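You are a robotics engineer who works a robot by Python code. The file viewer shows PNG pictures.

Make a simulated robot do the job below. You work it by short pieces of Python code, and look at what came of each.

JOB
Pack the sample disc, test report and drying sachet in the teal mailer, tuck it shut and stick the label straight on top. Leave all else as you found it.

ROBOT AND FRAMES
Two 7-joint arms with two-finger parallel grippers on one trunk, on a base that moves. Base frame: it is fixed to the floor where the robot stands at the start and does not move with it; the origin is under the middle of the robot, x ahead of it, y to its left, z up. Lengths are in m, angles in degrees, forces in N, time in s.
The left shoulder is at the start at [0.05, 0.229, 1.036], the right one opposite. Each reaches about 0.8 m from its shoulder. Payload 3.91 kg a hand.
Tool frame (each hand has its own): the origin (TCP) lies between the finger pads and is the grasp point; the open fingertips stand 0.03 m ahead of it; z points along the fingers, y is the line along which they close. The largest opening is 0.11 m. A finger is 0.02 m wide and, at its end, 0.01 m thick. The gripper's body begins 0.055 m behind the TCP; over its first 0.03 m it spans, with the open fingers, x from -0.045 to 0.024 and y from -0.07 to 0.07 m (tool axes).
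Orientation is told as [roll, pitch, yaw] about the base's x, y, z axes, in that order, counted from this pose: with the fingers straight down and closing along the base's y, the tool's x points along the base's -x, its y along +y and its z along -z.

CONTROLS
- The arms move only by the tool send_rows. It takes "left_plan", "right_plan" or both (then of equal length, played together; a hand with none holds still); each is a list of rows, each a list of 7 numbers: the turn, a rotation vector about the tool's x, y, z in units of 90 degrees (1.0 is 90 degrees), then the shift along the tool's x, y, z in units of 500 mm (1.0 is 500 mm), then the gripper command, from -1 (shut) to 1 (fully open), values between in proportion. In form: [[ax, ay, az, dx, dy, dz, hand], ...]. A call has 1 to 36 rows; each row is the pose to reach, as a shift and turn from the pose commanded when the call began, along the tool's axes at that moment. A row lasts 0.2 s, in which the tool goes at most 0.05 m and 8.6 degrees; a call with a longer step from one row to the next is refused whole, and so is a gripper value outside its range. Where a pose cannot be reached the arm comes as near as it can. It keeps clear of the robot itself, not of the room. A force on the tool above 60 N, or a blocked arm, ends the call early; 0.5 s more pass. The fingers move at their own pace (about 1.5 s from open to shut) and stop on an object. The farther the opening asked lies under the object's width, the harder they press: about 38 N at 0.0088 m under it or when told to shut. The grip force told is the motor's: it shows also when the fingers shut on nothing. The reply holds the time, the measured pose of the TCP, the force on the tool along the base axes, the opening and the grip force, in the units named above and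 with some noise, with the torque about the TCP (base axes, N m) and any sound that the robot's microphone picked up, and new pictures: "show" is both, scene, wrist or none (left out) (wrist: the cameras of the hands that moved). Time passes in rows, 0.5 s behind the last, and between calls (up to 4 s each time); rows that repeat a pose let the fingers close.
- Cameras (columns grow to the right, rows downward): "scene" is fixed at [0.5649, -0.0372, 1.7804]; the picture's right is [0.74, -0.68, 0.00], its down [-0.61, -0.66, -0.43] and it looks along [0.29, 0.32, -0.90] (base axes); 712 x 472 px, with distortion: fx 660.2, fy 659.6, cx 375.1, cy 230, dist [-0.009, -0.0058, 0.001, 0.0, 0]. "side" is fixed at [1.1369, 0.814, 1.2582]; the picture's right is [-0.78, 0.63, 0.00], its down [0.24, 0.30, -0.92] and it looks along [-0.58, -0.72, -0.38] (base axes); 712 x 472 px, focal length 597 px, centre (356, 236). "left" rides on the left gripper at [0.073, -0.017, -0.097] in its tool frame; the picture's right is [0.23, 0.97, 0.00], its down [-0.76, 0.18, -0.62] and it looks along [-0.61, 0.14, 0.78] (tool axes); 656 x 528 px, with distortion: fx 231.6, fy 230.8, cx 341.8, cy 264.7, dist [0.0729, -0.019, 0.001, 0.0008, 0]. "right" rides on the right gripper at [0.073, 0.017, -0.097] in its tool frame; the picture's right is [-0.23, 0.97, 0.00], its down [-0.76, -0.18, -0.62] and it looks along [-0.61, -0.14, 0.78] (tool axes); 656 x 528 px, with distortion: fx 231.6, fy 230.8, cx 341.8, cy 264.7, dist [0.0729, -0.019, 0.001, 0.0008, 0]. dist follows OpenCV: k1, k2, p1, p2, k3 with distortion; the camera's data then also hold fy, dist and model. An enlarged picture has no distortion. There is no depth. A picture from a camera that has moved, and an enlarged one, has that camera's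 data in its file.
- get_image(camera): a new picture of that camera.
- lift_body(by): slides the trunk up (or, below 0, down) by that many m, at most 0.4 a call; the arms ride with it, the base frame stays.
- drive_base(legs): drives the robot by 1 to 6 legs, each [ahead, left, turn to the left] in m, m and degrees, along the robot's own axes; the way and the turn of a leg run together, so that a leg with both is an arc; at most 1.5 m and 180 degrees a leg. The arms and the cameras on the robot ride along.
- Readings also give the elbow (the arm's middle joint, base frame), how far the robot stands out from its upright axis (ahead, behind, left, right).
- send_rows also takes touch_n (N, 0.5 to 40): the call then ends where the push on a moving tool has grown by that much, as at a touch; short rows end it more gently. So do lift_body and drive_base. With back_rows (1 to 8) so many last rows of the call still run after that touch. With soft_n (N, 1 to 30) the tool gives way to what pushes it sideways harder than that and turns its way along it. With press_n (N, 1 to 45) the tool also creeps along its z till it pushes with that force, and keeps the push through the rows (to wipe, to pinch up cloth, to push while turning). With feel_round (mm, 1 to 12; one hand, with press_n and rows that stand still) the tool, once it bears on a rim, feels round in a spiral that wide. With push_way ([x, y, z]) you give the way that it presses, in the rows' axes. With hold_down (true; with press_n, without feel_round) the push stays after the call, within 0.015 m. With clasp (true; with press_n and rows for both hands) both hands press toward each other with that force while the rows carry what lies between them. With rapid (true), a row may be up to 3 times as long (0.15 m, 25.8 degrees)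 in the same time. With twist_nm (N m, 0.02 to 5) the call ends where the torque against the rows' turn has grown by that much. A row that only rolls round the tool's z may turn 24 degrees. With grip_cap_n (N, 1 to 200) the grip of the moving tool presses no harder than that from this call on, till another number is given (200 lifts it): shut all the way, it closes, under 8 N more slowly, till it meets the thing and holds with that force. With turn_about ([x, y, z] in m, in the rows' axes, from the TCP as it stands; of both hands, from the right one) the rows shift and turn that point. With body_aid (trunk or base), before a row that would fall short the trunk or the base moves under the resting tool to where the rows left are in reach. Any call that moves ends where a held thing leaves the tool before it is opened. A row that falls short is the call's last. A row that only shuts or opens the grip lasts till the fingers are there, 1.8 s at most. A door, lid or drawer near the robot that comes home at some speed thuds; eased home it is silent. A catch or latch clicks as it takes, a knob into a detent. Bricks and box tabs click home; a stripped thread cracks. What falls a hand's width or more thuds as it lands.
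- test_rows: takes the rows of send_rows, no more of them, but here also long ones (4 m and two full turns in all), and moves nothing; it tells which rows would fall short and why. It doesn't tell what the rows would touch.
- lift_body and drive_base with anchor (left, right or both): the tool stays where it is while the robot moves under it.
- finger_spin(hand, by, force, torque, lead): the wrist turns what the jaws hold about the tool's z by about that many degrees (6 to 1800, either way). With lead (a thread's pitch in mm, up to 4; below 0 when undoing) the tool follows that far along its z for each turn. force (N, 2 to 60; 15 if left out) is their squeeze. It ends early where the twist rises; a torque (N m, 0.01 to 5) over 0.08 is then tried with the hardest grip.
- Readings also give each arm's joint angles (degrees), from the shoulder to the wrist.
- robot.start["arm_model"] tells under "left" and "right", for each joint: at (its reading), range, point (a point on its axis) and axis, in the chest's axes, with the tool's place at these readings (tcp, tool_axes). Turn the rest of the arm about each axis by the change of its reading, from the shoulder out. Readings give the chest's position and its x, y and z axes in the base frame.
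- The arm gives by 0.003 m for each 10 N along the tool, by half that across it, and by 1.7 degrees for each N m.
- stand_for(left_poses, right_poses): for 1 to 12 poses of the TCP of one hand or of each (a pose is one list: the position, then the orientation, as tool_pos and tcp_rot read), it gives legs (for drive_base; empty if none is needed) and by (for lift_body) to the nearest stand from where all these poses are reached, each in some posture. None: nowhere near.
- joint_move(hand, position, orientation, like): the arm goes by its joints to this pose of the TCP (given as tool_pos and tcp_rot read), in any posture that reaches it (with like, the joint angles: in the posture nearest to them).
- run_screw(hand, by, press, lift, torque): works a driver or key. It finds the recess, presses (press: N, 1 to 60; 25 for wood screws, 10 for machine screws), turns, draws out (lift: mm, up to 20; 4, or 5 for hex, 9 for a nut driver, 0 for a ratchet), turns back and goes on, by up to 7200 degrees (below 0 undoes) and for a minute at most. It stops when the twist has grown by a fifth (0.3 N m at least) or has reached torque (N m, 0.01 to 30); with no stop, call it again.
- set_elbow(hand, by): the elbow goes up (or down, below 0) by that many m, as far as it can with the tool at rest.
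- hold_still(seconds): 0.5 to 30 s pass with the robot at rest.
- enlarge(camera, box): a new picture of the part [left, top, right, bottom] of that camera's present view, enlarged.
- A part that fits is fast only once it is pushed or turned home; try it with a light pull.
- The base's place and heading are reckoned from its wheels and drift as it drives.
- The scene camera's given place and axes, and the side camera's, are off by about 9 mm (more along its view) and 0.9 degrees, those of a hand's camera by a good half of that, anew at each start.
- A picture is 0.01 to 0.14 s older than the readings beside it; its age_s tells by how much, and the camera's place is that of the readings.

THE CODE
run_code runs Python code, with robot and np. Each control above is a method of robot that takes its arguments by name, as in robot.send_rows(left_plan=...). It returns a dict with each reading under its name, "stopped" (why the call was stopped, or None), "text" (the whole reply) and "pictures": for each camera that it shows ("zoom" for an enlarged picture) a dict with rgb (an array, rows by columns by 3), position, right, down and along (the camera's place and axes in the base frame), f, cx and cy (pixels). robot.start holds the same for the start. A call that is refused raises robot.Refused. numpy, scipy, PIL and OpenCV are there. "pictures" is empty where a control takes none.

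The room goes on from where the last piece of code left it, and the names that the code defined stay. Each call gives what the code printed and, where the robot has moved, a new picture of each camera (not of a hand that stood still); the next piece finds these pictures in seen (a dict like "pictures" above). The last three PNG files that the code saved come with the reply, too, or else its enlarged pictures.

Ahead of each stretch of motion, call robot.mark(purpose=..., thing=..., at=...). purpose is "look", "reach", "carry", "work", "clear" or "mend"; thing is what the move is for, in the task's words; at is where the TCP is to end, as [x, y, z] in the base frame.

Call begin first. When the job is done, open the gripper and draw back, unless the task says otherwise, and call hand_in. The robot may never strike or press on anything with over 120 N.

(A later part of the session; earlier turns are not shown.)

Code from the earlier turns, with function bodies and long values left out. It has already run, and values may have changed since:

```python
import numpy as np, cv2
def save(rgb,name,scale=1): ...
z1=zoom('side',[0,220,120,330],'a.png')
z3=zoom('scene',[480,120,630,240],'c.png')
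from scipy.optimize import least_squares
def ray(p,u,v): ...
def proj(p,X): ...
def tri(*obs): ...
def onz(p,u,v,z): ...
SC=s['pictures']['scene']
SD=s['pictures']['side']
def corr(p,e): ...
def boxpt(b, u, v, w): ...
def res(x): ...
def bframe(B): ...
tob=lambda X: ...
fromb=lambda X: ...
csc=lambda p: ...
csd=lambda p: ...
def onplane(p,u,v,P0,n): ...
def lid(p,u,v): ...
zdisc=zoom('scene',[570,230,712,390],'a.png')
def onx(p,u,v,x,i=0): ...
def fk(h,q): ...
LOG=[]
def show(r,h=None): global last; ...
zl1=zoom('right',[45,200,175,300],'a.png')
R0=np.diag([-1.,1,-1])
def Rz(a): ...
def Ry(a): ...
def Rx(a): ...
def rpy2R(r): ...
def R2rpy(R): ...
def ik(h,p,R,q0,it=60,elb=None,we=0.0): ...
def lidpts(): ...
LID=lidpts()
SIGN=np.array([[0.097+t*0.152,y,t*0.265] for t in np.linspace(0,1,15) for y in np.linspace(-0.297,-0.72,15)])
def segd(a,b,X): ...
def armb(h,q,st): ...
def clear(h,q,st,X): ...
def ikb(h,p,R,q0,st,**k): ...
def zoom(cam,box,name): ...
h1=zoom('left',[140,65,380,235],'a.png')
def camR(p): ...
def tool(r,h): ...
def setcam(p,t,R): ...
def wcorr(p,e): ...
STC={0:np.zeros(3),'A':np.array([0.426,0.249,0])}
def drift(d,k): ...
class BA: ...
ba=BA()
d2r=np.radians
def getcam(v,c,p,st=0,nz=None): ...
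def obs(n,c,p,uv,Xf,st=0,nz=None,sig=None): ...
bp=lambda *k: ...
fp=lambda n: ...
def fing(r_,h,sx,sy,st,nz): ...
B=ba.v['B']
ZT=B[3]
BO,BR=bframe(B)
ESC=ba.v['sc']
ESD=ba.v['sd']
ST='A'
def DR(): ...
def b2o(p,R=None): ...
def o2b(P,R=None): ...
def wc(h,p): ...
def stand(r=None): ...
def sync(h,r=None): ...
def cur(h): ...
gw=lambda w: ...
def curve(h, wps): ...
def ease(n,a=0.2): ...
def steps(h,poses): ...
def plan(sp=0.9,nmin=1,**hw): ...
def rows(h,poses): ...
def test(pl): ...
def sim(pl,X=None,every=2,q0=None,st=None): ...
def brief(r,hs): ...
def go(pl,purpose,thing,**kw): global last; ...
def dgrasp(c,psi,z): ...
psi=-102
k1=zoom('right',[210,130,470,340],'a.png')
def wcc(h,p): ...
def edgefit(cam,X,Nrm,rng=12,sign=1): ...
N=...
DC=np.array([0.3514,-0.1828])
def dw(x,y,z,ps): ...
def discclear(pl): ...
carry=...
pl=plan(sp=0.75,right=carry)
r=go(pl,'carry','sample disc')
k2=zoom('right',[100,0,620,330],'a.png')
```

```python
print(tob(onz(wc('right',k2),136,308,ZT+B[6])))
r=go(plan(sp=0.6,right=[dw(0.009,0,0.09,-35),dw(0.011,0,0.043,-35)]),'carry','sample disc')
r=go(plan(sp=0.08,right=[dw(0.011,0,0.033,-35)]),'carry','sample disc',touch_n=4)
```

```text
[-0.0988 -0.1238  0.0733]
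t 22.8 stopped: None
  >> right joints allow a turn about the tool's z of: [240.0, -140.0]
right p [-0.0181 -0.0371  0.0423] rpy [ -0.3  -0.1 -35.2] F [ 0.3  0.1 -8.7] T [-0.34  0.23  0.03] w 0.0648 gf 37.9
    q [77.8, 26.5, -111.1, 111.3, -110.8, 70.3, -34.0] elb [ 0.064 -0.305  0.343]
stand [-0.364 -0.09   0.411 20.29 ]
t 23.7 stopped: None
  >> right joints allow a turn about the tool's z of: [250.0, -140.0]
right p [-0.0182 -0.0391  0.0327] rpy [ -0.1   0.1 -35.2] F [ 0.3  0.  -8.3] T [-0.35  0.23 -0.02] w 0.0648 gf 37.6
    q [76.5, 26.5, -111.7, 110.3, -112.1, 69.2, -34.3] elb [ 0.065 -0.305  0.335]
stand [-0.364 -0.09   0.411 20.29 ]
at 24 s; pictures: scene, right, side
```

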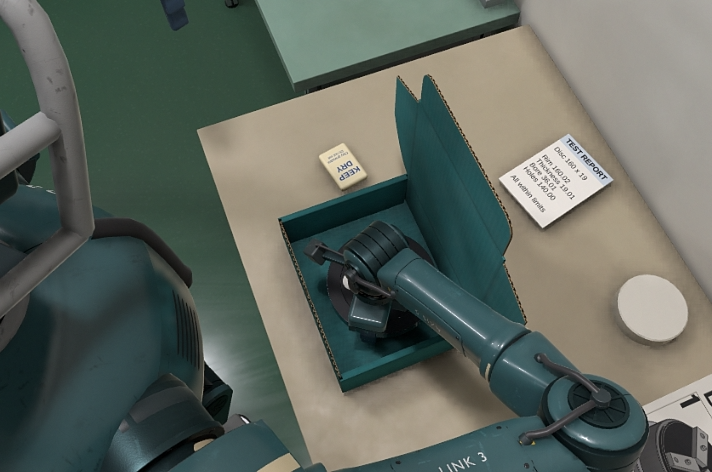

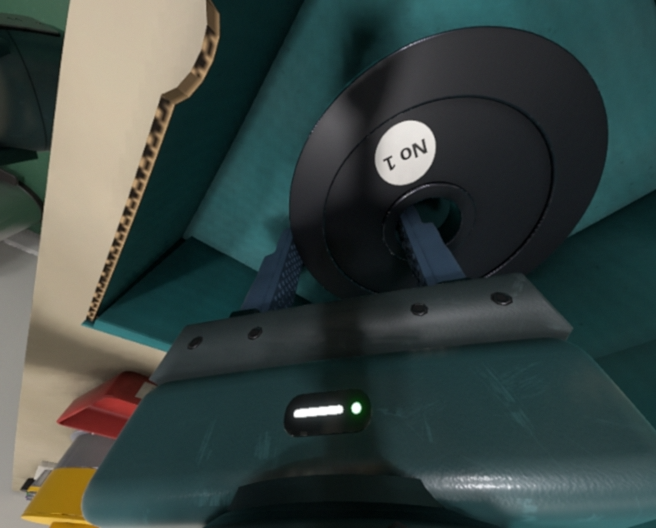

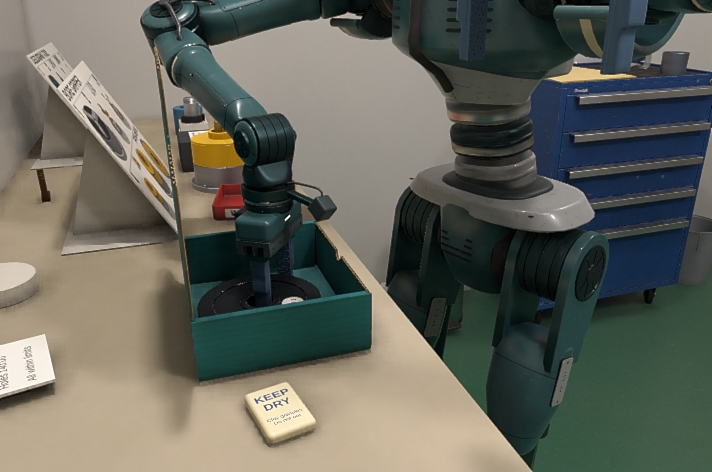

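```python
r=go(plan(sp=0.05,right=[dw(0.012,0,0.024,-35)]),'carry','sample disc',touch_n=4)
```

```text
t 24.9 stopped: stopped in row 4 (right hand): the force on the tool changed by as much as was asked; the commanded pose now lies on the row's line, as far along as the tool got
  >> right joints allow a turn about the tool's z of: [250.0, -140.0]
  >> stopped in row 4 (right hand): the force on the tool changed by as much as was asked; the commanded pose now lies on the row's line, as far along as the tool got
right p [-0.0163 -0.0387  0.0322] rpy [ -0.1   0.  -35.2] F [ 0.5 -1.2 -7.2] T [-0.38  0.18  0.04] w 0.0648 gf 37.8
    q [76.5, 26.5, -111.8, 110.3, -112.3, 69.2, -34.3] elb [ 0.065 -0.305  0.335]
stand [-0.364 -0.09   0.411 20.29 ]
at 25 s; pictures: scene, side
```

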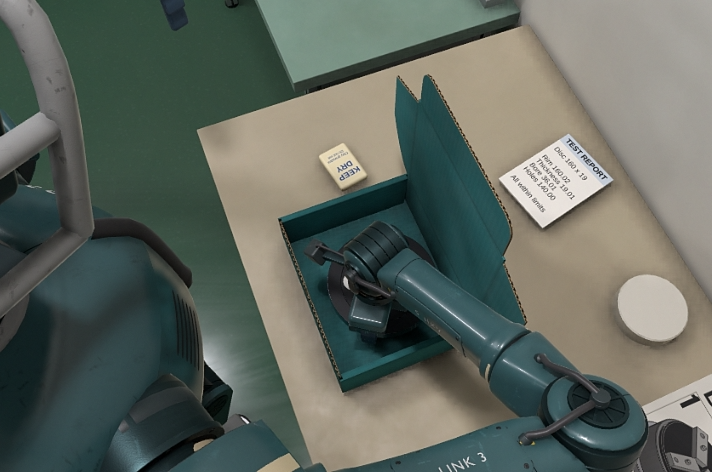

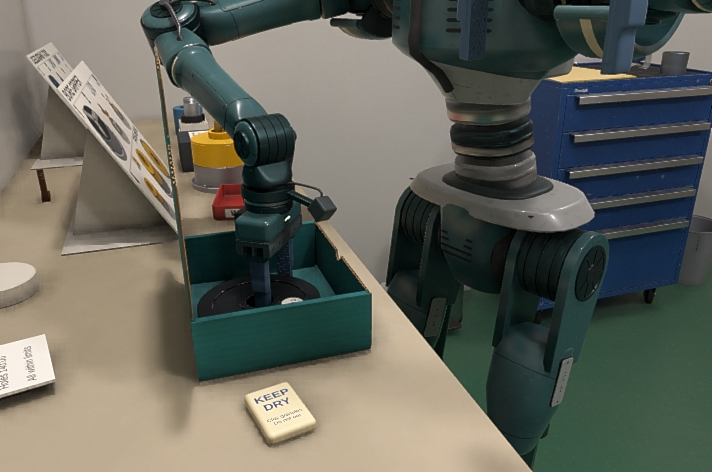

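```python
p,R=cur('right')
r=go({'right':[(p,R,gw(.082))]},'clear','sample disc')
pl=plan(right=[(p+[0,0,0.06],R,None),([-0.025,-0.08,0.17],Rz(-30)@R0,None),([-0.01,-0.2,0.25],Rz(-20)@R0,None)]);sim(pl)
if abs(r['right_wrist_force'][2])<4: r=go(pl,'clear','sample disc')
```

```text
t 25.6 stopped: None
  >> right joints allow a turn about the tool's z of: [250.0, -140.0]
right p [-0.0167 -0.0388  0.0314] rpy [  0.1  -0.1 -35.1] F [-0.3  0.1  0.2] T [-0.    0.01  0.02] w 0.0816 gf 0.1
    q [76.5, 26.3, -111.6, 109.9, -112.1, 69.2, -34.4] elb [ 0.063 -0.308  0.335]
stand [-0.364 -0.09   0.411 20.29 ]
right 0 [-0.016 -0.039  0.056] [  79.   27. -110.  113. -110.   71.  -34.] 0.0 elb [ 0.07 -0.31  0.35] [0.044, 0.141]
right 2 [-0.021 -0.054  0.135] [  88.   32. -105.  122. -101.   77.  -36.] 0.0 elb [ 0.07 -0.33  0.39] [0.055, 0.162]
right 4 [-0.024 -0.107  0.197] [  96.   44. -101.  133.  -92.   82.  -44.] 0.0 elb [ 0.05 -0.39  0.43] [0.067, 0.196]
right 6 [-0.015 -0.178  0.242] [102.  61. -98. 139. -84.  87. -61.] 0.0 elb [ 0.01 -0.48  0.44] [0.065, 0.236]
right 7 [-0.01 -0.2   0.25] [104.  67. -97. 140. -83.  89. -67.] 0.0 elb [-0.01 -0.5   0.44] [0.069, 0.228]
t 27.6 stopped: None
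  >> right joints allow a turn about the tool's z of: [240.0, -100.0]
right p [-0.0112 -0.2016  0.2482] rpy [  0.2  -0.1 -19.6] F [-0.2 -0.1  0.1] T [ 0.04 -0.02 -0.03] w 0.0816 gf 0.1
    q [102.0, 67.7, -95.8, 140.6, -83.1, 89.7, -67.3] elb [-0.017 -0.502  0.438]
stand [-0.364 -0.09   0.411 20.29 ]
at 28 s; pictures: scene, right, side
```

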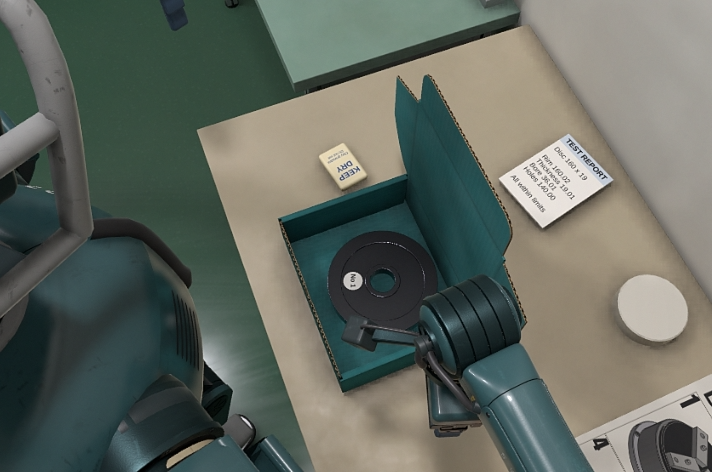

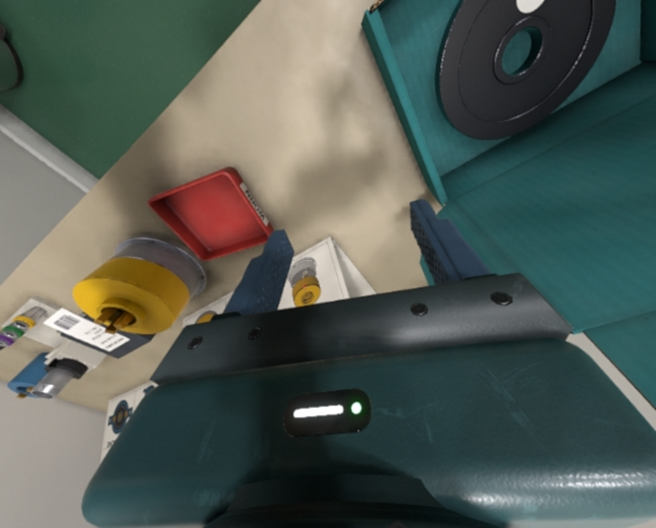

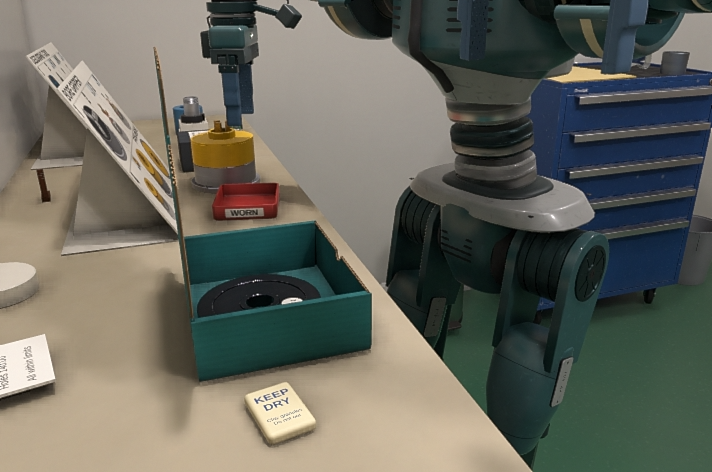

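```python
V3=dict(seen);R3=last
m1=zoom('right',[340,0,656,230],'a.png')
m2=zoom('right',[20,280,170,390],'b.png')
m3=zoom('scene',[310,215,460,345],'c.png')
def shiftcam(p,d):
    q=dict(p);q['position']=np.array(p['position'])-d;return q
dA=np.array([0.4235,0.2485,0])
for n,a,b in [('hipcap',(595,180),(590,274)),('plate bolt',(570,141),(553,216)),('thigh tag',(574,256),(563,383))]:
    print(n,tri((csd(SD),*a),(shiftcam(csd(SD),dA),*b)))
for cam in (wc('right',m1),wcc('right',m1),csc(m3)):
    E=edgefit(cam,fromb([0.011,0,0.022])+0.08*N,N,rng=15)
    o=least_squares(lambda c:np.array([np.linalg.norm(tob(onz(cam,u,v,ZT+c[2]))[:2]-c[:2])-0.08 for u,v in E]),[0.011,0,0.022],loss='cauchy',f_scale=0.0003)
    print(len(E),o.x,np.median(np.abs(o.fun)))
rep=np.array([tob(onz(csc(z3),u,v,ZT+0.016)) for u,v in [(133,232),(305,426),(587,237),(409,54)]]);print(rep)
ax=(rep[2]+rep[3]-rep[0]-rep[1]);ax/=np.linalg.norm(ax);RY=np.degrees(np.arctan2(ax[1],ax[0]));RC=rep.mean(0);print(RY,RC)
for st in ([-0.38,0.22,0.41,-45],[-0.36,0.22,0.41,-45],[-0.36,0.24,0.41,-45],[-0.35,0.19,0.41,-35],[-0.37,0.26,0.41,-55],[-0.34,0.2,0.41,-35]):
    for off,tilt in((-0.02,0),(-0.035,0),(0,10),(0.02,20)):
        q=np.array(last['left_joint angles'])
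        g=RC+ax*off;g[2]=0.036
        for p,R in[([0.2,0.2,0.35],Rz(-10)@R0),(g+[0,0,0.2],Rz(RY)@Ry(-tilt)@R0),(g,Rz(RY)@Ry(-tilt)@R0)]:q,e=ikb('left',p,R,q,st)
        print(st,off,tilt,q.round(0),round(e,3),armb('left',q,st)[2][3].round(2),round(clear('left',q,st,LID),3))
```

```text
hipcap (array([-0.0354,  0.1782,  0.8741]), [0.0019167408582483642, 0.0019167408582483943])
plate bolt (array([-0.0089,  0.1233,  0.9539]), [0.001684915573708499, 0.0016849155737084713])
thigh tag (array([0.0103, 0.1838, 0.7096]), [0.000742555319112876, 0.0007425553191125992])
22 [0.0125 0.0022 0.0154] 7.067214346020978e-05
23 [ 0.0124 -0.0004  0.0196] 5.7113404977326976e-05
48 [0.0115 0.0024 0.0154] 7.100361757882839e-05
[[ 0.2443  0.0917  0.016 ]
 [ 0.2669 -0.0093  0.016 ]
 [ 0.4106  0.0226  0.016 ]
 [ 0.3876  0.1249  0.016 ]]
12.769422986748532 [0.3274 0.0575 0.016 ]
[-0.38, 0.22, 0.41, -45] -0.02 0 [ 69.  28. -80.  29.  81. -74.  59.] 0.0 [0.09 0.25 0.31] 0.028
[-0.38, 0.22, 0.41, -45] -0.035 0 [ 68.  31. -81.  38.  80. -74.  65.] 0.0 [0.1  0.26 0.31] 0.032
[-0.38, 0.22, 0.41, -45] 0 10 [ 69.  30. -82.  36.  71. -69.  67.] 0.0 [0.1  0.26 0.31] 0.03
[-0.38, 0.22, 0.41, -45] 0.02 20 [ 68.  31. -84.  40.  62. -65.  74.] 0.0 [0.1  0.27 0.31] 0.028
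[-0.36, 0.22, 0.41, -45] -0.02 0 [ 68.  33. -81.  42.  80. -74.  67.] 0.0 [0.12 0.27 0.31] 0.051
[-0.36, 0.22, 0.41, -45] -0.035 0 [ 68.  34. -82.  48.  80. -74.  71.] 0.0 [0.13 0.28 0.31] 0.051
[-0.36, 0.22, 0.41, -45] 0 10 [ 68.  34. -83.  46.  71. -70.  73.] 0.0 [0.12 0.28 0.31] 0.051
[-0.36, 0.22, 0.41, -45] 0.02 20 [ 68.  35. -85.  49.  60. -67.  80.] 0.0 [0.12 0.28 0.31] 0.047
[-0.36, 0.24, 0.41, -45] -0.02 0 [ 69.  27. -81.  34.  80. -74.  65.] 0.0 [0.11 0.27 0.31] 0.044
[-0.36, 0.24, 0.41, -45] -0.035 0 [ 68.  30. -82.  41.  79. -74.  69.] 0.0 [0.12 0.28 0.31] 0.046
[-0.36, 0.24, 0.41, -45] 0 10 [ 69.  29. -83.  40.  71. -70.  72.] 0.0 [0.12 0.28 0.31] 0.045
[-0.36, 0.24, 0.41, -45] 0.02 20 [ 68.  30. -85.  43.  61. -67.  79.] 0.0 [0.12 0.28 0.31] 0.041
[-0.35, 0.19, 0.41, -35] -0.02 0 [ 70.  19. -82.  32.  79. -75.  61.] 0.0 [0.1  0.25 0.31] 0.032
[-0.35, 0.19, 0.41, -35] -0.035 0 [ 69.  22. -83.  40.  78. -75.  66.] 0.0 [0.1  0.27 0.31] 0.035
[-0.35, 0.19, 0.41, -35] 0 10 [ 70.  21. -84.  38.  70. -70.  68.] 0.0 [0.1  0.27 0.31] 0.034
[-0.35, 0.19, 0.41, -35] 0.02 20 [ 69.  22. -86.  42.  60. -66.  75.] 0.0 [0.1  0.27 0.31] 0.031
[-0.37, 0.26, 0.41, -55] -0.02 0 [ 66.  43. -81.  45.  83. -73.  70.] 0.0 [0.13 0.28 0.32] 0.061
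[-0.37, 0.26, 0.41, -55] -0.035 0 [ 66.  44. -81.  50.  82. -73.  74.] 0.0 [0.14 0.29 0.32] 0.061
[-0.37, 0.26, 0.41, -55] 0 10 [ 66.  44. -82.  49.  73. -69.  76.] 0.0 [0.14 0.29 0.32] 0.06
[-0.37, 0.26, 0.41, -55] 0.02 20 [ 66.  44. -84.  52.  62. -67.  83.] 0.0 [0.14 0.29 0.32] 0.056
[-0.34, 0.2, 0.41, -35] -0.02 0 [ 70.  19. -83.  34.  79. -75.  64.] 0.0 [0.11 0.26 0.31] 0.04
[-0.34, 0.2, 0.41, -35] -0.035 0 [ 69.  21. -83.  41.  78. -75.  68.] 0.0 [0.11 0.28 0.31] 0.042
[-0.34, 0.2, 0.41, -35] 0 10 [ 70.  21. -85.  40.  69. -71.  71.] 0.0 [0.11 0.27 0.31] 0.041
[-0.34, 0.2, 0.41, -35] 0.02 20 [ 69.  22. -87.  43.  60. -67.  77.] 0.0 [0.11 0.28 0.31] 0.038
at 28 s; pictures: a.png, b.png, c.png
```

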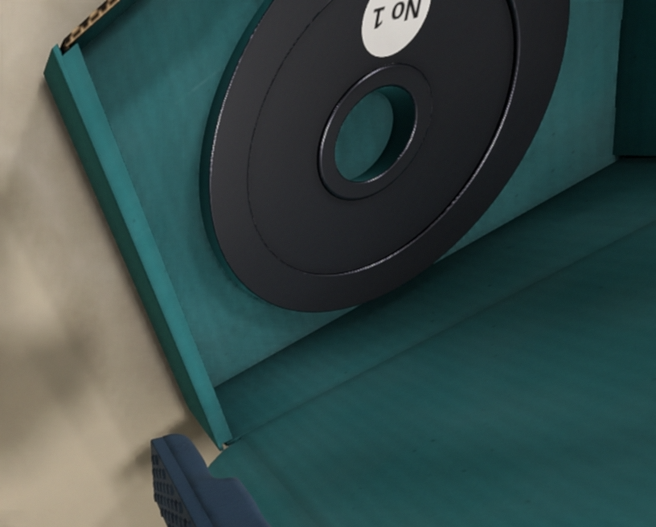

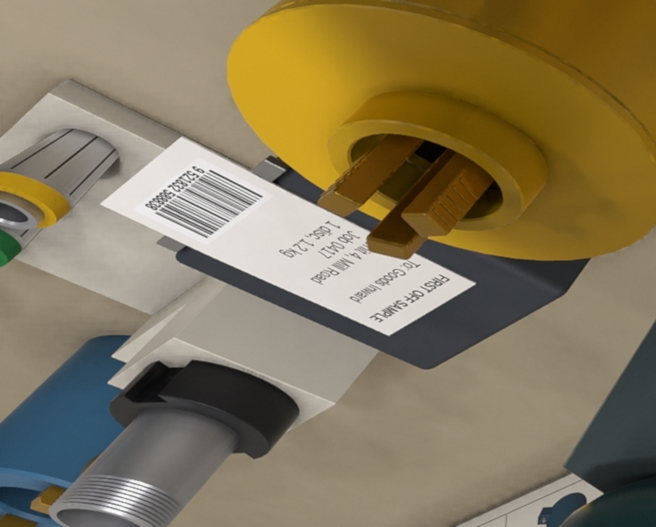

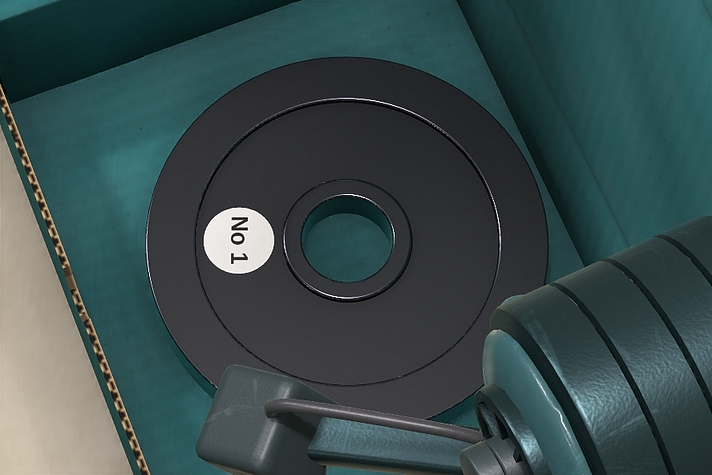

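```python
def addcirc(n,c,p,cen,st=0,nz=None,E=None):
    if nz and nz not in ba.v:ba.add(nz,np.zeros(6),[.001]*3+[d2r(.15)]*3)
    if E is None:
        cam=getcam(ba.v,c,p,st);C=ba.v[cen];E=edgefit(cam,C+0.08*N,N,rng=15)
        o=least_squares(lambda c_:np.array([np.linalg.norm(onz(cam,u,v,c_[2])[:2]-c_[:2])-0.08 for u,v in E]),C,loss='cauchy',f_scale=0.0002)
        E=E[np.abs(o.fun)<0.0003]
    E=np.array(E,float);xy=np.c_[(E[:,0]-p['cx'])/p['f'],(E[:,1]-p['cy'])/p['f'],np.ones(len(E))]
    def f(v):
        cam=getcam(v,c,p,st,nz);d=xy@camR(cam).T;C=v[cen];X=cam['position']+d*((C[2]-cam['position'][2])/d[:,2])[:,None]
        return (np.linalg.norm(X[:,:2]-C[:2],axis=1)-v['rd'][0])/(0.0003 if c!='sd' else 0.001)
    ba.f.append((n,f))
for k in('nrA','nlA','nr0'):ba.pr[k]=(np.zeros(6),np.array([.001]*3+[d2r(.15)]*3))
ba.add('rd',[0.0799],0.0002);ba.add('D1',fromb([.3514,-.1828,.043]));ba.add('D2',fromb([.012,0,.018]))
addcirc('c1','right',k1,'D1','A','nk1');addcirc('c2','sc',zdisc,'D1');addcirc('c3','sd',z1,'D1',E=[(0,102),(100,96),(200,110),(239,150)])
addcirc('c4','right',m1,'D2','A','nm1');addcirc('c5','sc',m3,'D2')
ba.f.append(('dz',lambda v:(v['D1'][2]-v['D2'][2]-0.0242)/0.0007))
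ba.add('nk2',np.zeros(6),[.001]*3+[d2r(.15)]*3);obs('k2FR','right',k2,(136,308),bp(-1,-1,1),'A','nk2')
for uv,k in[((53,48),(-1,-1,1)),((43,75),(-1,-1,0)),((222,449),(1,-1,1))]:obs('m1'+str(k),'right',m1,uv,bp(*k),'A','nm1')
for n,a,b in[('lFL',(297,161),(183,137)),('lFR',(82,141),(100,204)),('lBL',(421,387),(477,282)),('lBR',(238,371),(387,336))]:
    ba.add(n,tri((wcorr(zl1,ba.v['right']),*a),(wc('right',m2),*b))[0]);obs(n,'right',zl1,a,fp(n),0,'nr0');obs(n+'b','right',m2,b,fp(n),'A','nm1')
ba.solve()
def upd():
    global B,ZT,BO,BR,ESC,ESD
    B=ba.v['B'];ZT=B[3];BO,BR=bframe(B);ESC=ba.v['sc'];ESD=ba.v['sd']
upd()
for k in('sc','sd','left','right','dA','B','fing','rd'):print(k,ba.v[k],ba.sd[k])
for k in('wL1','wL2','wR1','wR2','wL0','tR0','p0','p2','p3','p4','D1','D2','lFL','lFR','lBL','lBR'):print(k,tob(ba.v[k]))
```

```text
cost 87.72498542798587 348 137
  big boxsc(1, -1, 0) [-2.2  0.5]
sc [-0.0048 -0.     -0.0065 -0.011  -0.002   0.0003] [0.0018 0.0018 0.0012 0.0016 0.0015 0.003 ]
sd [ 0.0007  0.0056 -0.0034 -0.0076 -0.0038 -0.0034] [0.0029 0.0022 0.0009 0.001  0.0011 0.0028]
left [ 0.0067  0.0052 -0.0028  0.0034 -0.0009 -0.0101] [0.0006 0.0006 0.0006 0.0037 0.0034 0.0022]
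right [-0.0017  0.0028 -0.0106 -0.0048 -0.0112  0.0005] [0.0005 0.0005 0.0006 0.0025 0.0025 0.0019]
dA [-0.0032 -0.0014 -0.0028] [0.0015 0.0015 0.0031]
B [ 0.7956  0.206  -0.356   0.8611  0.1999  0.2489  0.0735] [0.0014 0.0014 0.0031 0.0008 0.0004 0.0005 0.0004]
fing [0.0096 0.0556 0.0302] [0.0001 0.0001 0.0004]
rd [0.0798] [0.0001]
wL1 [0.0979 0.1756 0.2374]
wL2 [0.0979 0.176  0.1568]
wR1 [ 0.0978 -0.1759  0.2375]
wR2 [ 0.0979 -0.1761  0.1584]
wL0 [0.0989 0.1139 0.2585]
tR0 [ 0.0982 -0.1075  0.2698]
p0 [0.0499 0.1885 0.0114]
p2 [0.011  0.2294 0.0116]
p3 [0.2447 0.0917 0.016 ]
p4 [ 0.2674 -0.0096  0.0164]
D1 [ 0.3504 -0.1822  0.045 ]
D2 [0.0106 0.0002 0.021 ]
lFL [-0.0746 -0.7445  0.0741]
lFR [-0.0747 -0.8202  0.0747]
lBL [ 0.0389 -0.7453  0.0746]
lBR [ 0.0378 -0.8187  0.0765]
at 28 s; pictures: none, as the robot has not moved
```

```python
print(last['stands out'],LOG[0]['stands out'])
ft=zoom('scene',[150,330,330,472],'a.png')
print(tob(onz(csc(SC),250,420,0.02)),stand())
print('leg',tob(onz(wc('left',h1),548,130,0)))
ft2=zoom('left',[200,0,450,160],'b.png')
```

```text
[0.38, 0.295, 0.584, 0.566] [0.46, 0.295, 0.584, 0.303]
[-0.3127  0.0717 -0.8411] [np.float64(-0.36463041097049226), np.float64(-0.08851961046799396), np.float64(0.411544404427142), np.float64(20.23422294043655)]
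leg [-0.1376  0.3235 -0.8611]
at 28 s; pictures: a.png, b.png
```

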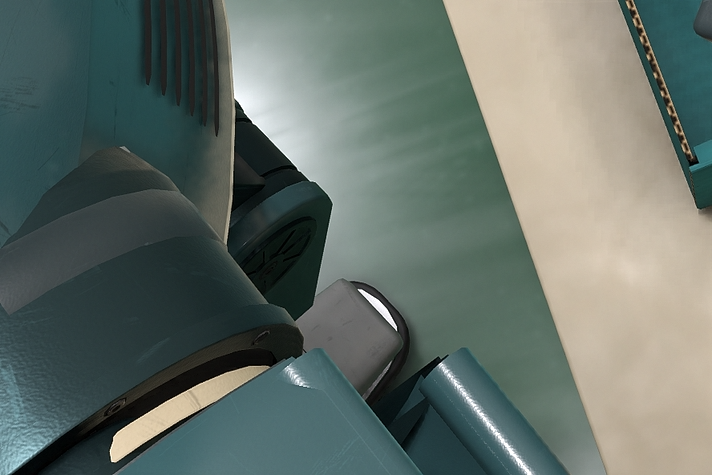

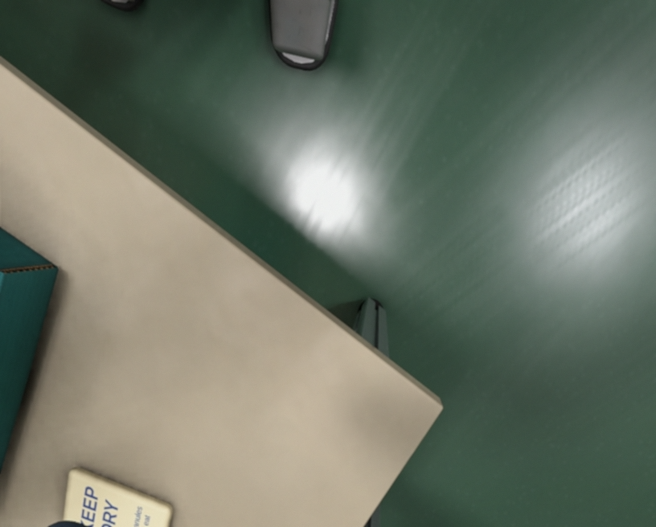

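```python
def leg_to(tg,st=None):
    st=st or stand();th=tg[2]-st[3];d=Rz(-st[3]-th/2)@np.array([tg[0]-st[0],tg[1]-st[1],0])/np.sinc(np.radians(th/2)/np.pi)
    return [float(d[0]),float(d[1]),float(th)]
def pre(tg,p,R):
    st=stand();Q=Rz(st[3]-tg[2]);return np.array([st[0],st[1],0])+Q@(np.array(p)-[tg[0],tg[1],0]),Q@R
def drive(tg,name,purpose,thing,h,legs=None):
    global ST,last
    st=stand();Q=Rz(tg[2]-st[3]);pe=np.array([tg[0],tg[1],0])+Q@(cur(h)[0]-[st[0],st[1],0])
    robot.mark(purpose=purpose,thing=thing,at=[float(a) for a in b2o(pe)])
    r=robot.drive_base(legs=legs or [leg_to(tg)]);last=r;LOG.append(r)
    Rd,td=DR();c=np.array([*r['robot x, y, heading'][:2],0]);STC[name]=c;e=Rd@c+td-c
    ba.add('d'+name,[e[0],e[1],ba.v['d'+ST][2]],[.01,.01,d2r(1.5)]);ST=name
    sync('left');sync('right');brief(r,('left','right'));return r
SB=[-0.372,0.21,-52]
pl=plan(left=[(*pre(SB,[0.19,0.21,0.35],Rz(-15)@R0),None)]);sim(pl);test(pl)
r=go(pl,'reach','test report')
r=drive(SB,'B_','reach','test report','left')
```

```text
left 0 [-0.162  0.329  0.37 ] [  96.   74.  -66.  121.  108. -114.   56.] 0.0 elb [-0.4   0.45  0.43] [0.285, 0.684]
left 2 [-0.175  0.381  0.361] [  95.   81.  -67.  117.  104. -114.   58.] 0.0 elb [-0.44  0.45  0.43] [0.319, 0.711]
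left 4 [-0.189  0.432  0.353] [  94.   86.  -69.  111.  100. -113.   60.] 0.0 elb [-0.46  0.45  0.42] [0.349, 0.711]
left 5 [-0.193  0.447  0.35 ] [  93.   87.  -69.  109.   99. -113.   61.] 0.0 elb [-0.47  0.45  0.42] [0.359, 0.711]
6 rows: every row is in reach
t 29.2 stopped: None
  >> left joints allow a turn about the tool's z of: [230.0, -110.0]
left p [-0.1937  0.4468  0.3506] rpy [ 0.1 -0.3 57.2] F [-0.3  0.2  0.2] T [-0.02 -0.01  0.  ] w 0.11 gf 0.1
    q [91.3, 86.6, -66.8, 109.0, 98.3, -113.0, 61.1] elb [-0.467  0.446  0.419]
stand [-0.365 -0.089  0.41  20.234]
t 36.6 stopped: stopped in leg 1: the robot was blocked (the scanner: something stands in the base's way); the commanded pose is now the measured one
  >> stops so far: 1
  >> stopped in leg 1: the robot was blocked (the scanner: something stands in the base's way); the commanded pose is now the measured one
left p [0.1529 0.2625 0.3498] rpy [ 0.1 -0.3 -4.4] F [ 0.3 -0.5 -0.5] T [-0.02  0.03 -0.01] w 0.11 gf 0.0
    q [91.3, 86.5, -66.8, 109.0, 98.3, -113.0, 61.1] elb [0.02  0.503 0.42 ]
right p [-0.3284 -0.2051  0.2483] rpy [ -0.   -0.1 -81.5] F [0.3 0.  0.5] T [-0.01 -0.    0.01] w 0.0816 gf 0.0
    q [102.0, 67.5, -95.9, 140.5, -83.2, 89.8, -67.1] elb [-0.597 -0.345  0.437]
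stand [ -0.399   0.158   0.413 -41.316]
at 37 s; pictures: scene, right, left, side
```

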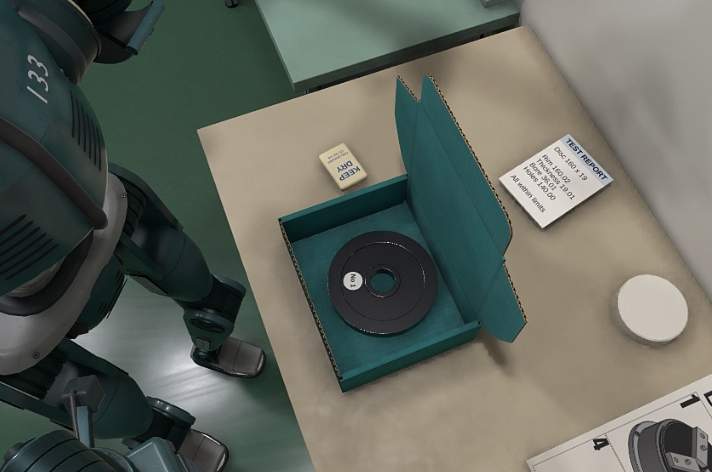

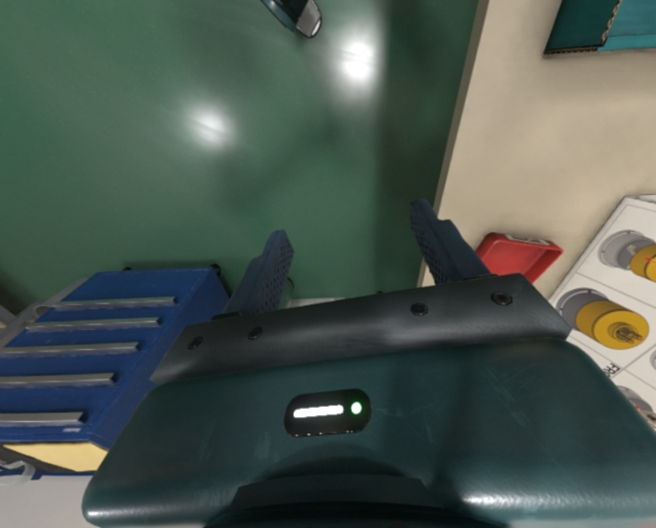

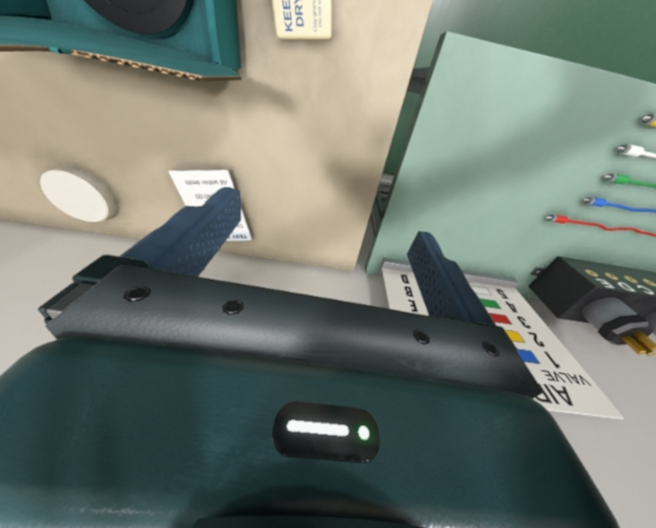

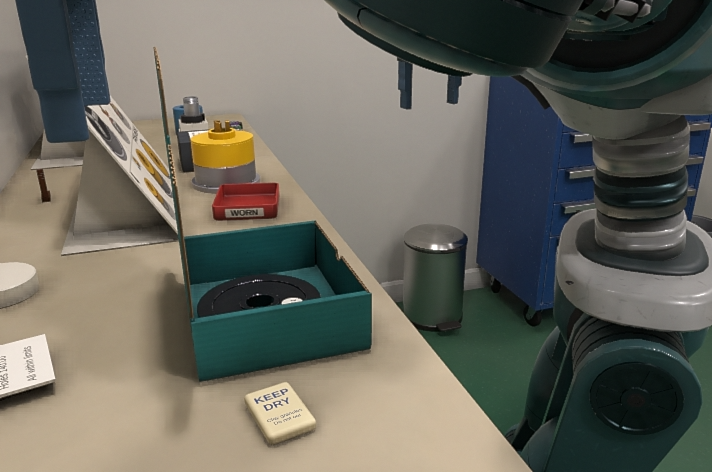

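```python
V4=dict(seen);R4=last
n1=zoom('left',[0,0,360,260],'a.png')
n2=zoom('right',[500,0,656,110],'b.png')
n3=zoom('side',[385,60,475,120],'c.png')
def sweep(h,st,g,Rg,q):
    best=[]
    q,e=ikb(h,g,Rg,q,st)
    c0=clear(h,q,st,LID);best=(c0,q)
    qq=q
    for k in range(25):
        qq,e2=ikb(h,g,Rg,qq,st,it=10,elb=np.array([0,0,1.]),we=1.5)
        c=clear(h,qq,st,LID)
        if e2<0.001 and c>best[0]:best=(c,qq)
    return round(e,3),round(c0,3),round(best[0],3),best[1].round(0),armb(h,best[1],st)[2][3].round(2)
for st in (stand(),[-0.399,0.158,0.413,-55],[-0.399,0.158,0.413,-70],[-0.37,0.12,0.413,-41],[-0.345,0.09,0.413,-35],[-0.42,0.2,0.413,-60],[-0.44,0.27,0.413,-70]):
    for off,tilt in((-0.02,0),(-0.04,0),(-0.02,10)):
        q=np.array(last['left_joint angles']);g=RC+ax*off;g[2]=0.036;Rg=Rz(RY)@Ry(-tilt)@R0
        for p,R in[([0.2,0.2,0.35],Rz(-10)@R0),(g+[0,0,0.2],Rg)]:q,e=ikb('left',p,R,q,st)
        print(np.round(st,2),off,tilt,*sweep('left',st,g,Rg,q))
```

```text
[ -0.4    0.16   0.41 -41.32] -0.02 0 0.0 0.012 0.032 [  79.   27. -122.   27.  120.  -65.   50.] [0.08 0.21 0.35]
[ -0.4    0.16   0.41 -41.32] -0.04 0 0.0 0.016 0.042 [  81.   31. -120.   39.  113.  -62.   59.] [0.09 0.23 0.36]
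[ -0.4    0.16   0.41 -41.32] -0.02 10 0.0 0.016 0.042 [  82.   33. -122.   45.  102.  -56.   68.] [0.09 0.24 0.36]
[ -0.4    0.16   0.41 -55.  ] -0.02 0 0.0 0.052 0.072 [  81.   56. -117.   55.  107.  -59.   63.] [0.13 0.24 0.37]
[ -0.4    0.16   0.41 -55.  ] -0.04 0 0.0 0.052 0.07 [  83.   58. -120.   61.  105.  -58.   68.] [0.13 0.25 0.38]
[ -0.4    0.16   0.41 -55.  ] -0.02 10 0.0 0.049 0.065 [  85.   58. -122.   65.   93.  -53.   78.] [0.13 0.25 0.39]
[ -0.4    0.16   0.41 -70.  ] -0.02 0 0.0 0.079 0.079 [  70.   82. -105.   68.  102.  -57.   65.] [0.14 0.24 0.39]
[ -0.4    0.16   0.41 -70.  ] -0.04 0 0.0 0.075 0.075 [  71.   84. -106.   74.   99.  -56.   70.] [0.14 0.25 0.39]
[ -0.4    0.16   0.41 -70.  ] -0.02 10 0.0 0.071 0.071 [  71.   84. -106.   77.   85.  -53.   80.] [0.14 0.25 0.39]
[ -0.37   0.12   0.41 -41.  ] -0.02 0 0.0 0.043 0.072 [  83.   41. -119.   53.  107.  -60.   63.] [0.13 0.24 0.37]
[ -0.37   0.12   0.41 -41.  ] -0.04 0 0.0 0.042 0.07 [  85.   42. -123.   60.  107.  -57.   68.] [0.13 0.25 0.38]
[ -0.37   0.12   0.41 -41.  ] -0.02 10 0.0 0.04 0.066 [  84.   43. -119.   63.   90.  -56.   78.] [0.13 0.26 0.38]
[ -0.34   0.09   0.41 -35.  ] -0.02 0 0.0 0.048 0.079 [  86.   37. -124.   59.  108.  -58.   65.] [0.14 0.24 0.38]
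[ -0.34   0.09   0.41 -35.  ] -0.04 0 0.0 0.047 0.076 [  84.   40. -119.   65.  101.  -59.   71.] [0.14 0.26 0.38]
[ -0.34   0.09   0.41 -35.  ] -0.02 10 0.0 0.044 0.072 [  86.   40. -122.   68.   89.  -54.   81.] [0.14 0.26 0.39]
[ -0.42   0.2    0.41 -60.  ] -0.02 0 0.0 0.04 0.058 [  78.   55. -115.   44.  112.  -61.   58.] [0.11 0.23 0.36]
[ -0.42   0.2    0.41 -60.  ] -0.04 0 0.0 0.042 0.059 [  79.   57. -115.   52.  108.  -60.   64.] [0.11 0.24 0.37]
[ -0.42   0.2    0.41 -60.  ] -0.02 10 0.0 0.04 0.056 [  81.   58. -118.   56.   96.  -55.   74.] [0.11 0.25 0.38]
[ -0.44   0.27   0.41 -70.  ] -0.02 0 0.0 0.023 0.034 [  74.   54. -117.   28.  123.  -64.   51.] [0.08 0.21 0.35]
[ -0.44   0.27   0.41 -70.  ] -0.04 0 0.0 0.032 0.044 [  77.   58. -117.   40.  117.  -61.   59.] [0.09 0.23 0.36]
[ -0.44   0.27   0.41 -70.  ] -0.02 10 0.0 0.032 0.044 [  77.   60. -116.   45.  103.  -56.   69.] [0.09 0.24 0.37]
at 37 s; pictures: a.png, b.png, c.png
```

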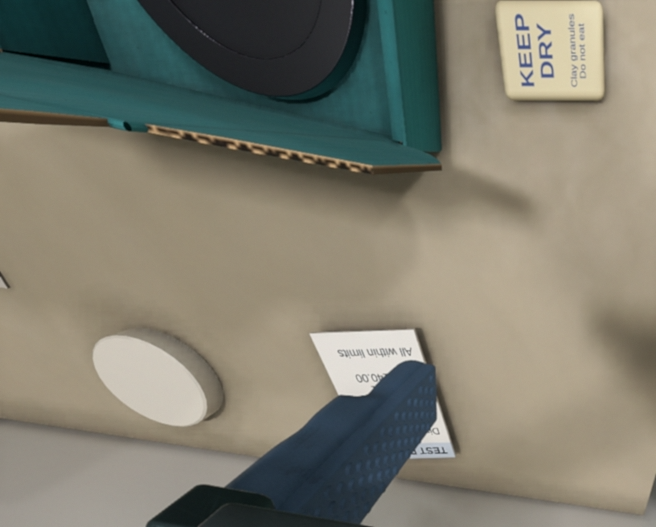

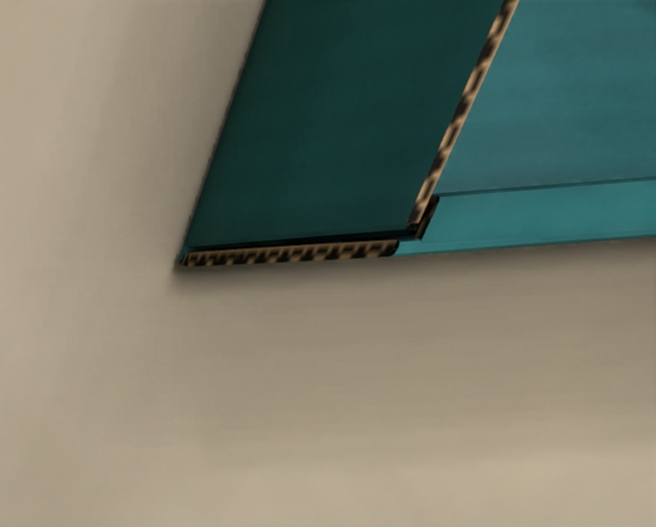

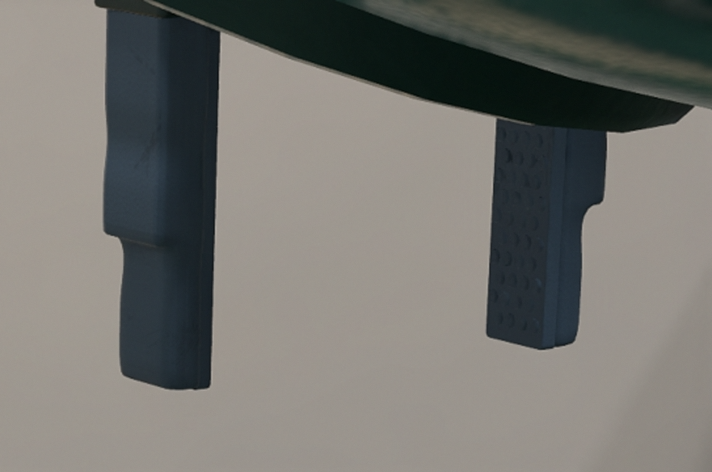

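```python
def nzadd(n):ba.add(n,np.zeros(6),[.001]*3+[d2r(.15)]*3)
nzadd('nn1');nzadd('nn2')
for n,uv in[('wL1',(372,166)),('wL2',(441,165)),('p4',(309,333)),('p3',(414,329))]:obs('n1'+n,'left',n1,uv,fp(n),ST,'nn1')
for uv,k in[((398,256),(-1,-1,1)),((177,265),(-1,-1,0))]:obs('n2'+str(k),'right',n2,uv,bp(*k),ST,'nn2',sig=2)
for uv,sx,sy in[((486,336),-1,-1),((543,350),1,-1),((211,388),1,1)]:obs('n3'+str((sx,sy)),'sd',n3,uv,fing(R4,'right',sx,sy,ST,'trB'))
ba.solve();upd()
for k in('sc','sd','left','right','dA','dB_','B','fing'):print(k,ba.v[k],ba.sd[k])
print(np.round(stand(),3),tob(ba.v['p3']),tob(ba.v['p4']))
zr_=(ba.v['p3'][2]+ba.v['p4'][2])/2
rep=np.array([tob(onz(csc(z3),u,v,zr_)) for u,v in [(133,232),(305,426),(587,237),(409,54)]]);print(rep,np.linalg.norm(rep-np.roll(rep,1,0),axis=1))
ax=(rep[2]+rep[3]-rep[0]-rep[1]);ax/=np.linalg.norm(ax);RY=np.degrees(np.arctan2(ax[1],ax[0]));RC=rep.mean(0);print(RY,RC)
Rg=Rz(RY)@Ry(-8)@R0;g=RC+ax*-0.025-[0,0,0.002]-Rg[:,2]*0.023
wp=[([0.26,0.13,0.29],Rz(8)@Ry(-5)@R0,None),(g+[0,0.01,0.15],Rg,None),(g+[0,0,0.05],Rg,None)]
pl=plan(left=wp+[(g,Rg,None)]);sim(pl);test(pl)
q,e=ikb('left',*cur('left'),last['left_joint angles'],stand(),it=11,elb=np.array([0,0,1.]),we=1.5);print(q,armb('left',q,stand())[2][3])
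sim(pl,q0={'left':q})
```

```text
cost 95.23324626243317 384 155
  big boxsc(1, -1, 0) [-2.2  0.6]
sc [-0.0051 -0.0003 -0.0066 -0.0108 -0.0024  0.0002] [0.0017 0.0018 0.0012 0.0016 0.0015 0.003 ]
sd [ 0.0007  0.0056 -0.0034 -0.0076 -0.004  -0.0035] [0.0027 0.0021 0.0009 0.001  0.001  0.0028]
left [ 0.007   0.0052 -0.0029  0.003  -0.003  -0.0106] [0.0005 0.0006 0.0006 0.0032 0.003  0.0021]
right [-0.0017  0.0027 -0.0107 -0.0053 -0.0107  0.0008] [0.0005 0.0005 0.0006 0.0023 0.0024 0.0017]
dA [-0.0032 -0.0014 -0.0029] [0.0014 0.0014 0.003 ]
dB_ [-0.003  -0.0002  0.0262] [0.0021 0.0013 0.0036]
B [ 0.7956  0.2059 -0.3562  0.861   0.1999  0.2489  0.0735] [0.0013 0.0014 0.003  0.0008 0.0003 0.0004 0.0004]
fing [0.0096 0.0557 0.0302] [0.0001 0.0001 0.0004]
[ -0.4     0.159   0.413 -39.642] [0.2447 0.0919 0.0161] [ 0.2674 -0.0095  0.0165]
[[ 0.2449  0.0917  0.0163]
 [ 0.2676 -0.0095  0.0163]
 [ 0.4117  0.0224  0.0163]
 [ 0.3885  0.1248  0.0163]] [0.1474 0.1037 0.1475 0.105 ]
12.747782452425032 [0.3282 0.0574 0.0163]
left 0 [0.162 0.263 0.349] [  91.   83.  -67.  106.   96. -112.   62.] 0.0 elb [0.02 0.5  0.42] [0.121, 0.504]
left 2 [0.203 0.21  0.336] [  90.   72.  -69.   96.   90. -110.   65.] 0.0 elb [0.06 0.45 0.42] [0.109, 0.444]
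left 4 [0.245 0.152 0.306] [  88.   61.  -72.   84.   83. -105.   68.] 0.0 elb [0.08 0.4  0.41] [0.072, 0.377]
left 6 [0.278 0.101 0.263] [ 85.  51. -75.  72.  78. -98.  68.] 0.0 elb [0.09 0.34 0.4 ] [0.077, 0.318]
left 8 [0.3   0.063 0.194] [ 80.  42. -77.  59.  73. -89.  69.] 0.0 elb [0.09 0.3  0.38] [0.077, 0.274]
left 10 [0.301 0.052 0.117] [ 74.  37. -79.  53.  72. -80.  68.] 0.0 elb [0.09 0.28 0.34] [0.058, 0.27]
left 12 [0.301 0.051 0.054] [ 69.  33. -80.  44.  71. -73.  66.] 0.0 elb [0.08 0.26 0.32] [0.023, 0.278]
left 13 [0.301 0.051 0.037] [ 67.  31. -80.  41.  71. -71.  64.] 0.0 elb [0.07 0.25 0.31] [0.012, 0.282]
14 rows: every row is in reach
[  93.2163   86.7788  -69.1     109.2695   98.251  -112.5617   61.0796] [0.0087 0.5183 0.4217]
left 0 [0.162 0.263 0.349] [  93.   83.  -69.  106.   97. -112.   62.] 0.0 elb [0.02 0.5  0.42] [0.121, 0.504]
left 2 [0.203 0.21  0.336] [  92.   72.  -71.   96.   91. -109.   65.] 0.0 elb [0.06 0.45 0.42] [0.109, 0.444]
left 4 [0.245 0.152 0.306] [  90.   61.  -74.   84.   84. -104.   68.] 0.0 elb [0.08 0.4  0.42] [0.072, 0.377]
left 6 [0.278 0.101 0.263] [ 87.  51. -77.  72.  79. -97.  69.] 0.0 elb [0.09 0.34 0.4 ] [0.077, 0.318]
left 8 [0.3   0.063 0.194] [ 81.  42. -79.  59.  75. -88.  69.] 0.0 elb [0.09 0.3  0.38] [0.078, 0.274]
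left 10 [0.301 0.052 0.117] [ 75.  38. -81.  53.  73. -79.  69.] 0.0 elb [0.09 0.28 0.35] [0.058, 0.27]
left 12 [0.301 0.051 0.054] [ 69.  33. -82.  44.  72. -72.  66.] 0.0 elb [0.08 0.26 0.32] [0.025, 0.278]
left 13 [0.301 0.051 0.037] [ 68.  31. -82.  41.  73. -70.  65.] 0.0 elb [0.07 0.25 0.31] [0.014, 0.282]
at 37 s; pictures: scene, side
```

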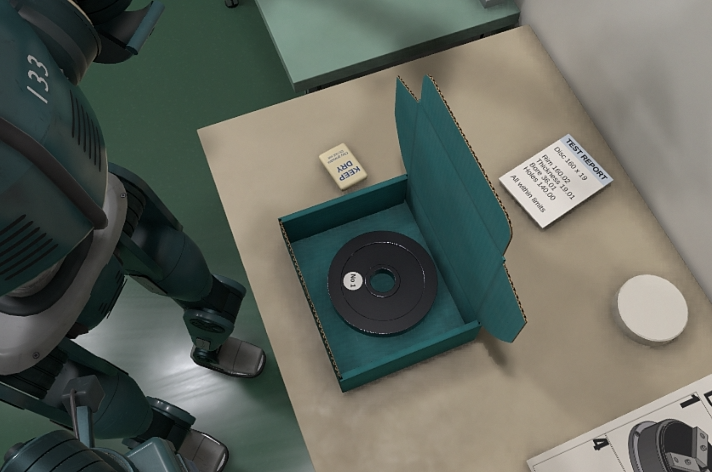

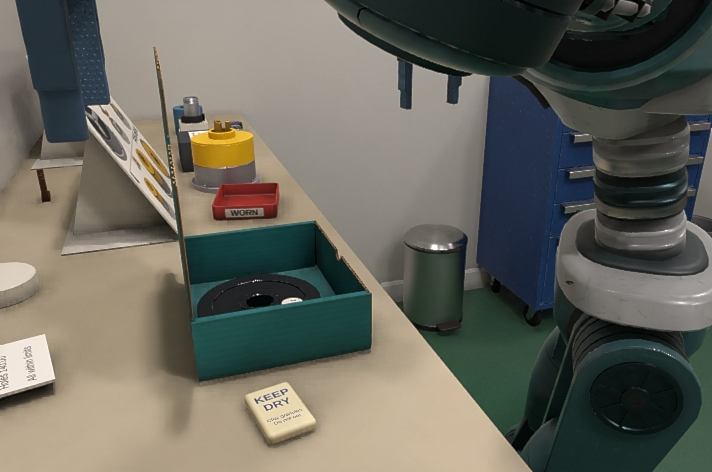

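```python
r=go(plan(left=wp),'reach','test report')
o1=zoom('left',[180,60,480,300],'a.png')
```

```text
t 39.4 stopped: None
  >> left joints allow a turn about the tool's z of: [240.0, -110.0]
  >> stops so far: 1
left p [0.3    0.0498 0.0856] rpy [ 0.4 -7.8 12.8] F [-0.2  0.2 -0.1] T [0.01 0.01 0.02] w 0.11 gf 0.1
    q [71.1, 34.8, -78.6, 48.7, 70.7, -77.3, 67.3] elb [0.081 0.269 0.328]
stand [ -0.4     0.159   0.413 -39.642]
at 39 s; pictures: scene, left, side, a.png
```

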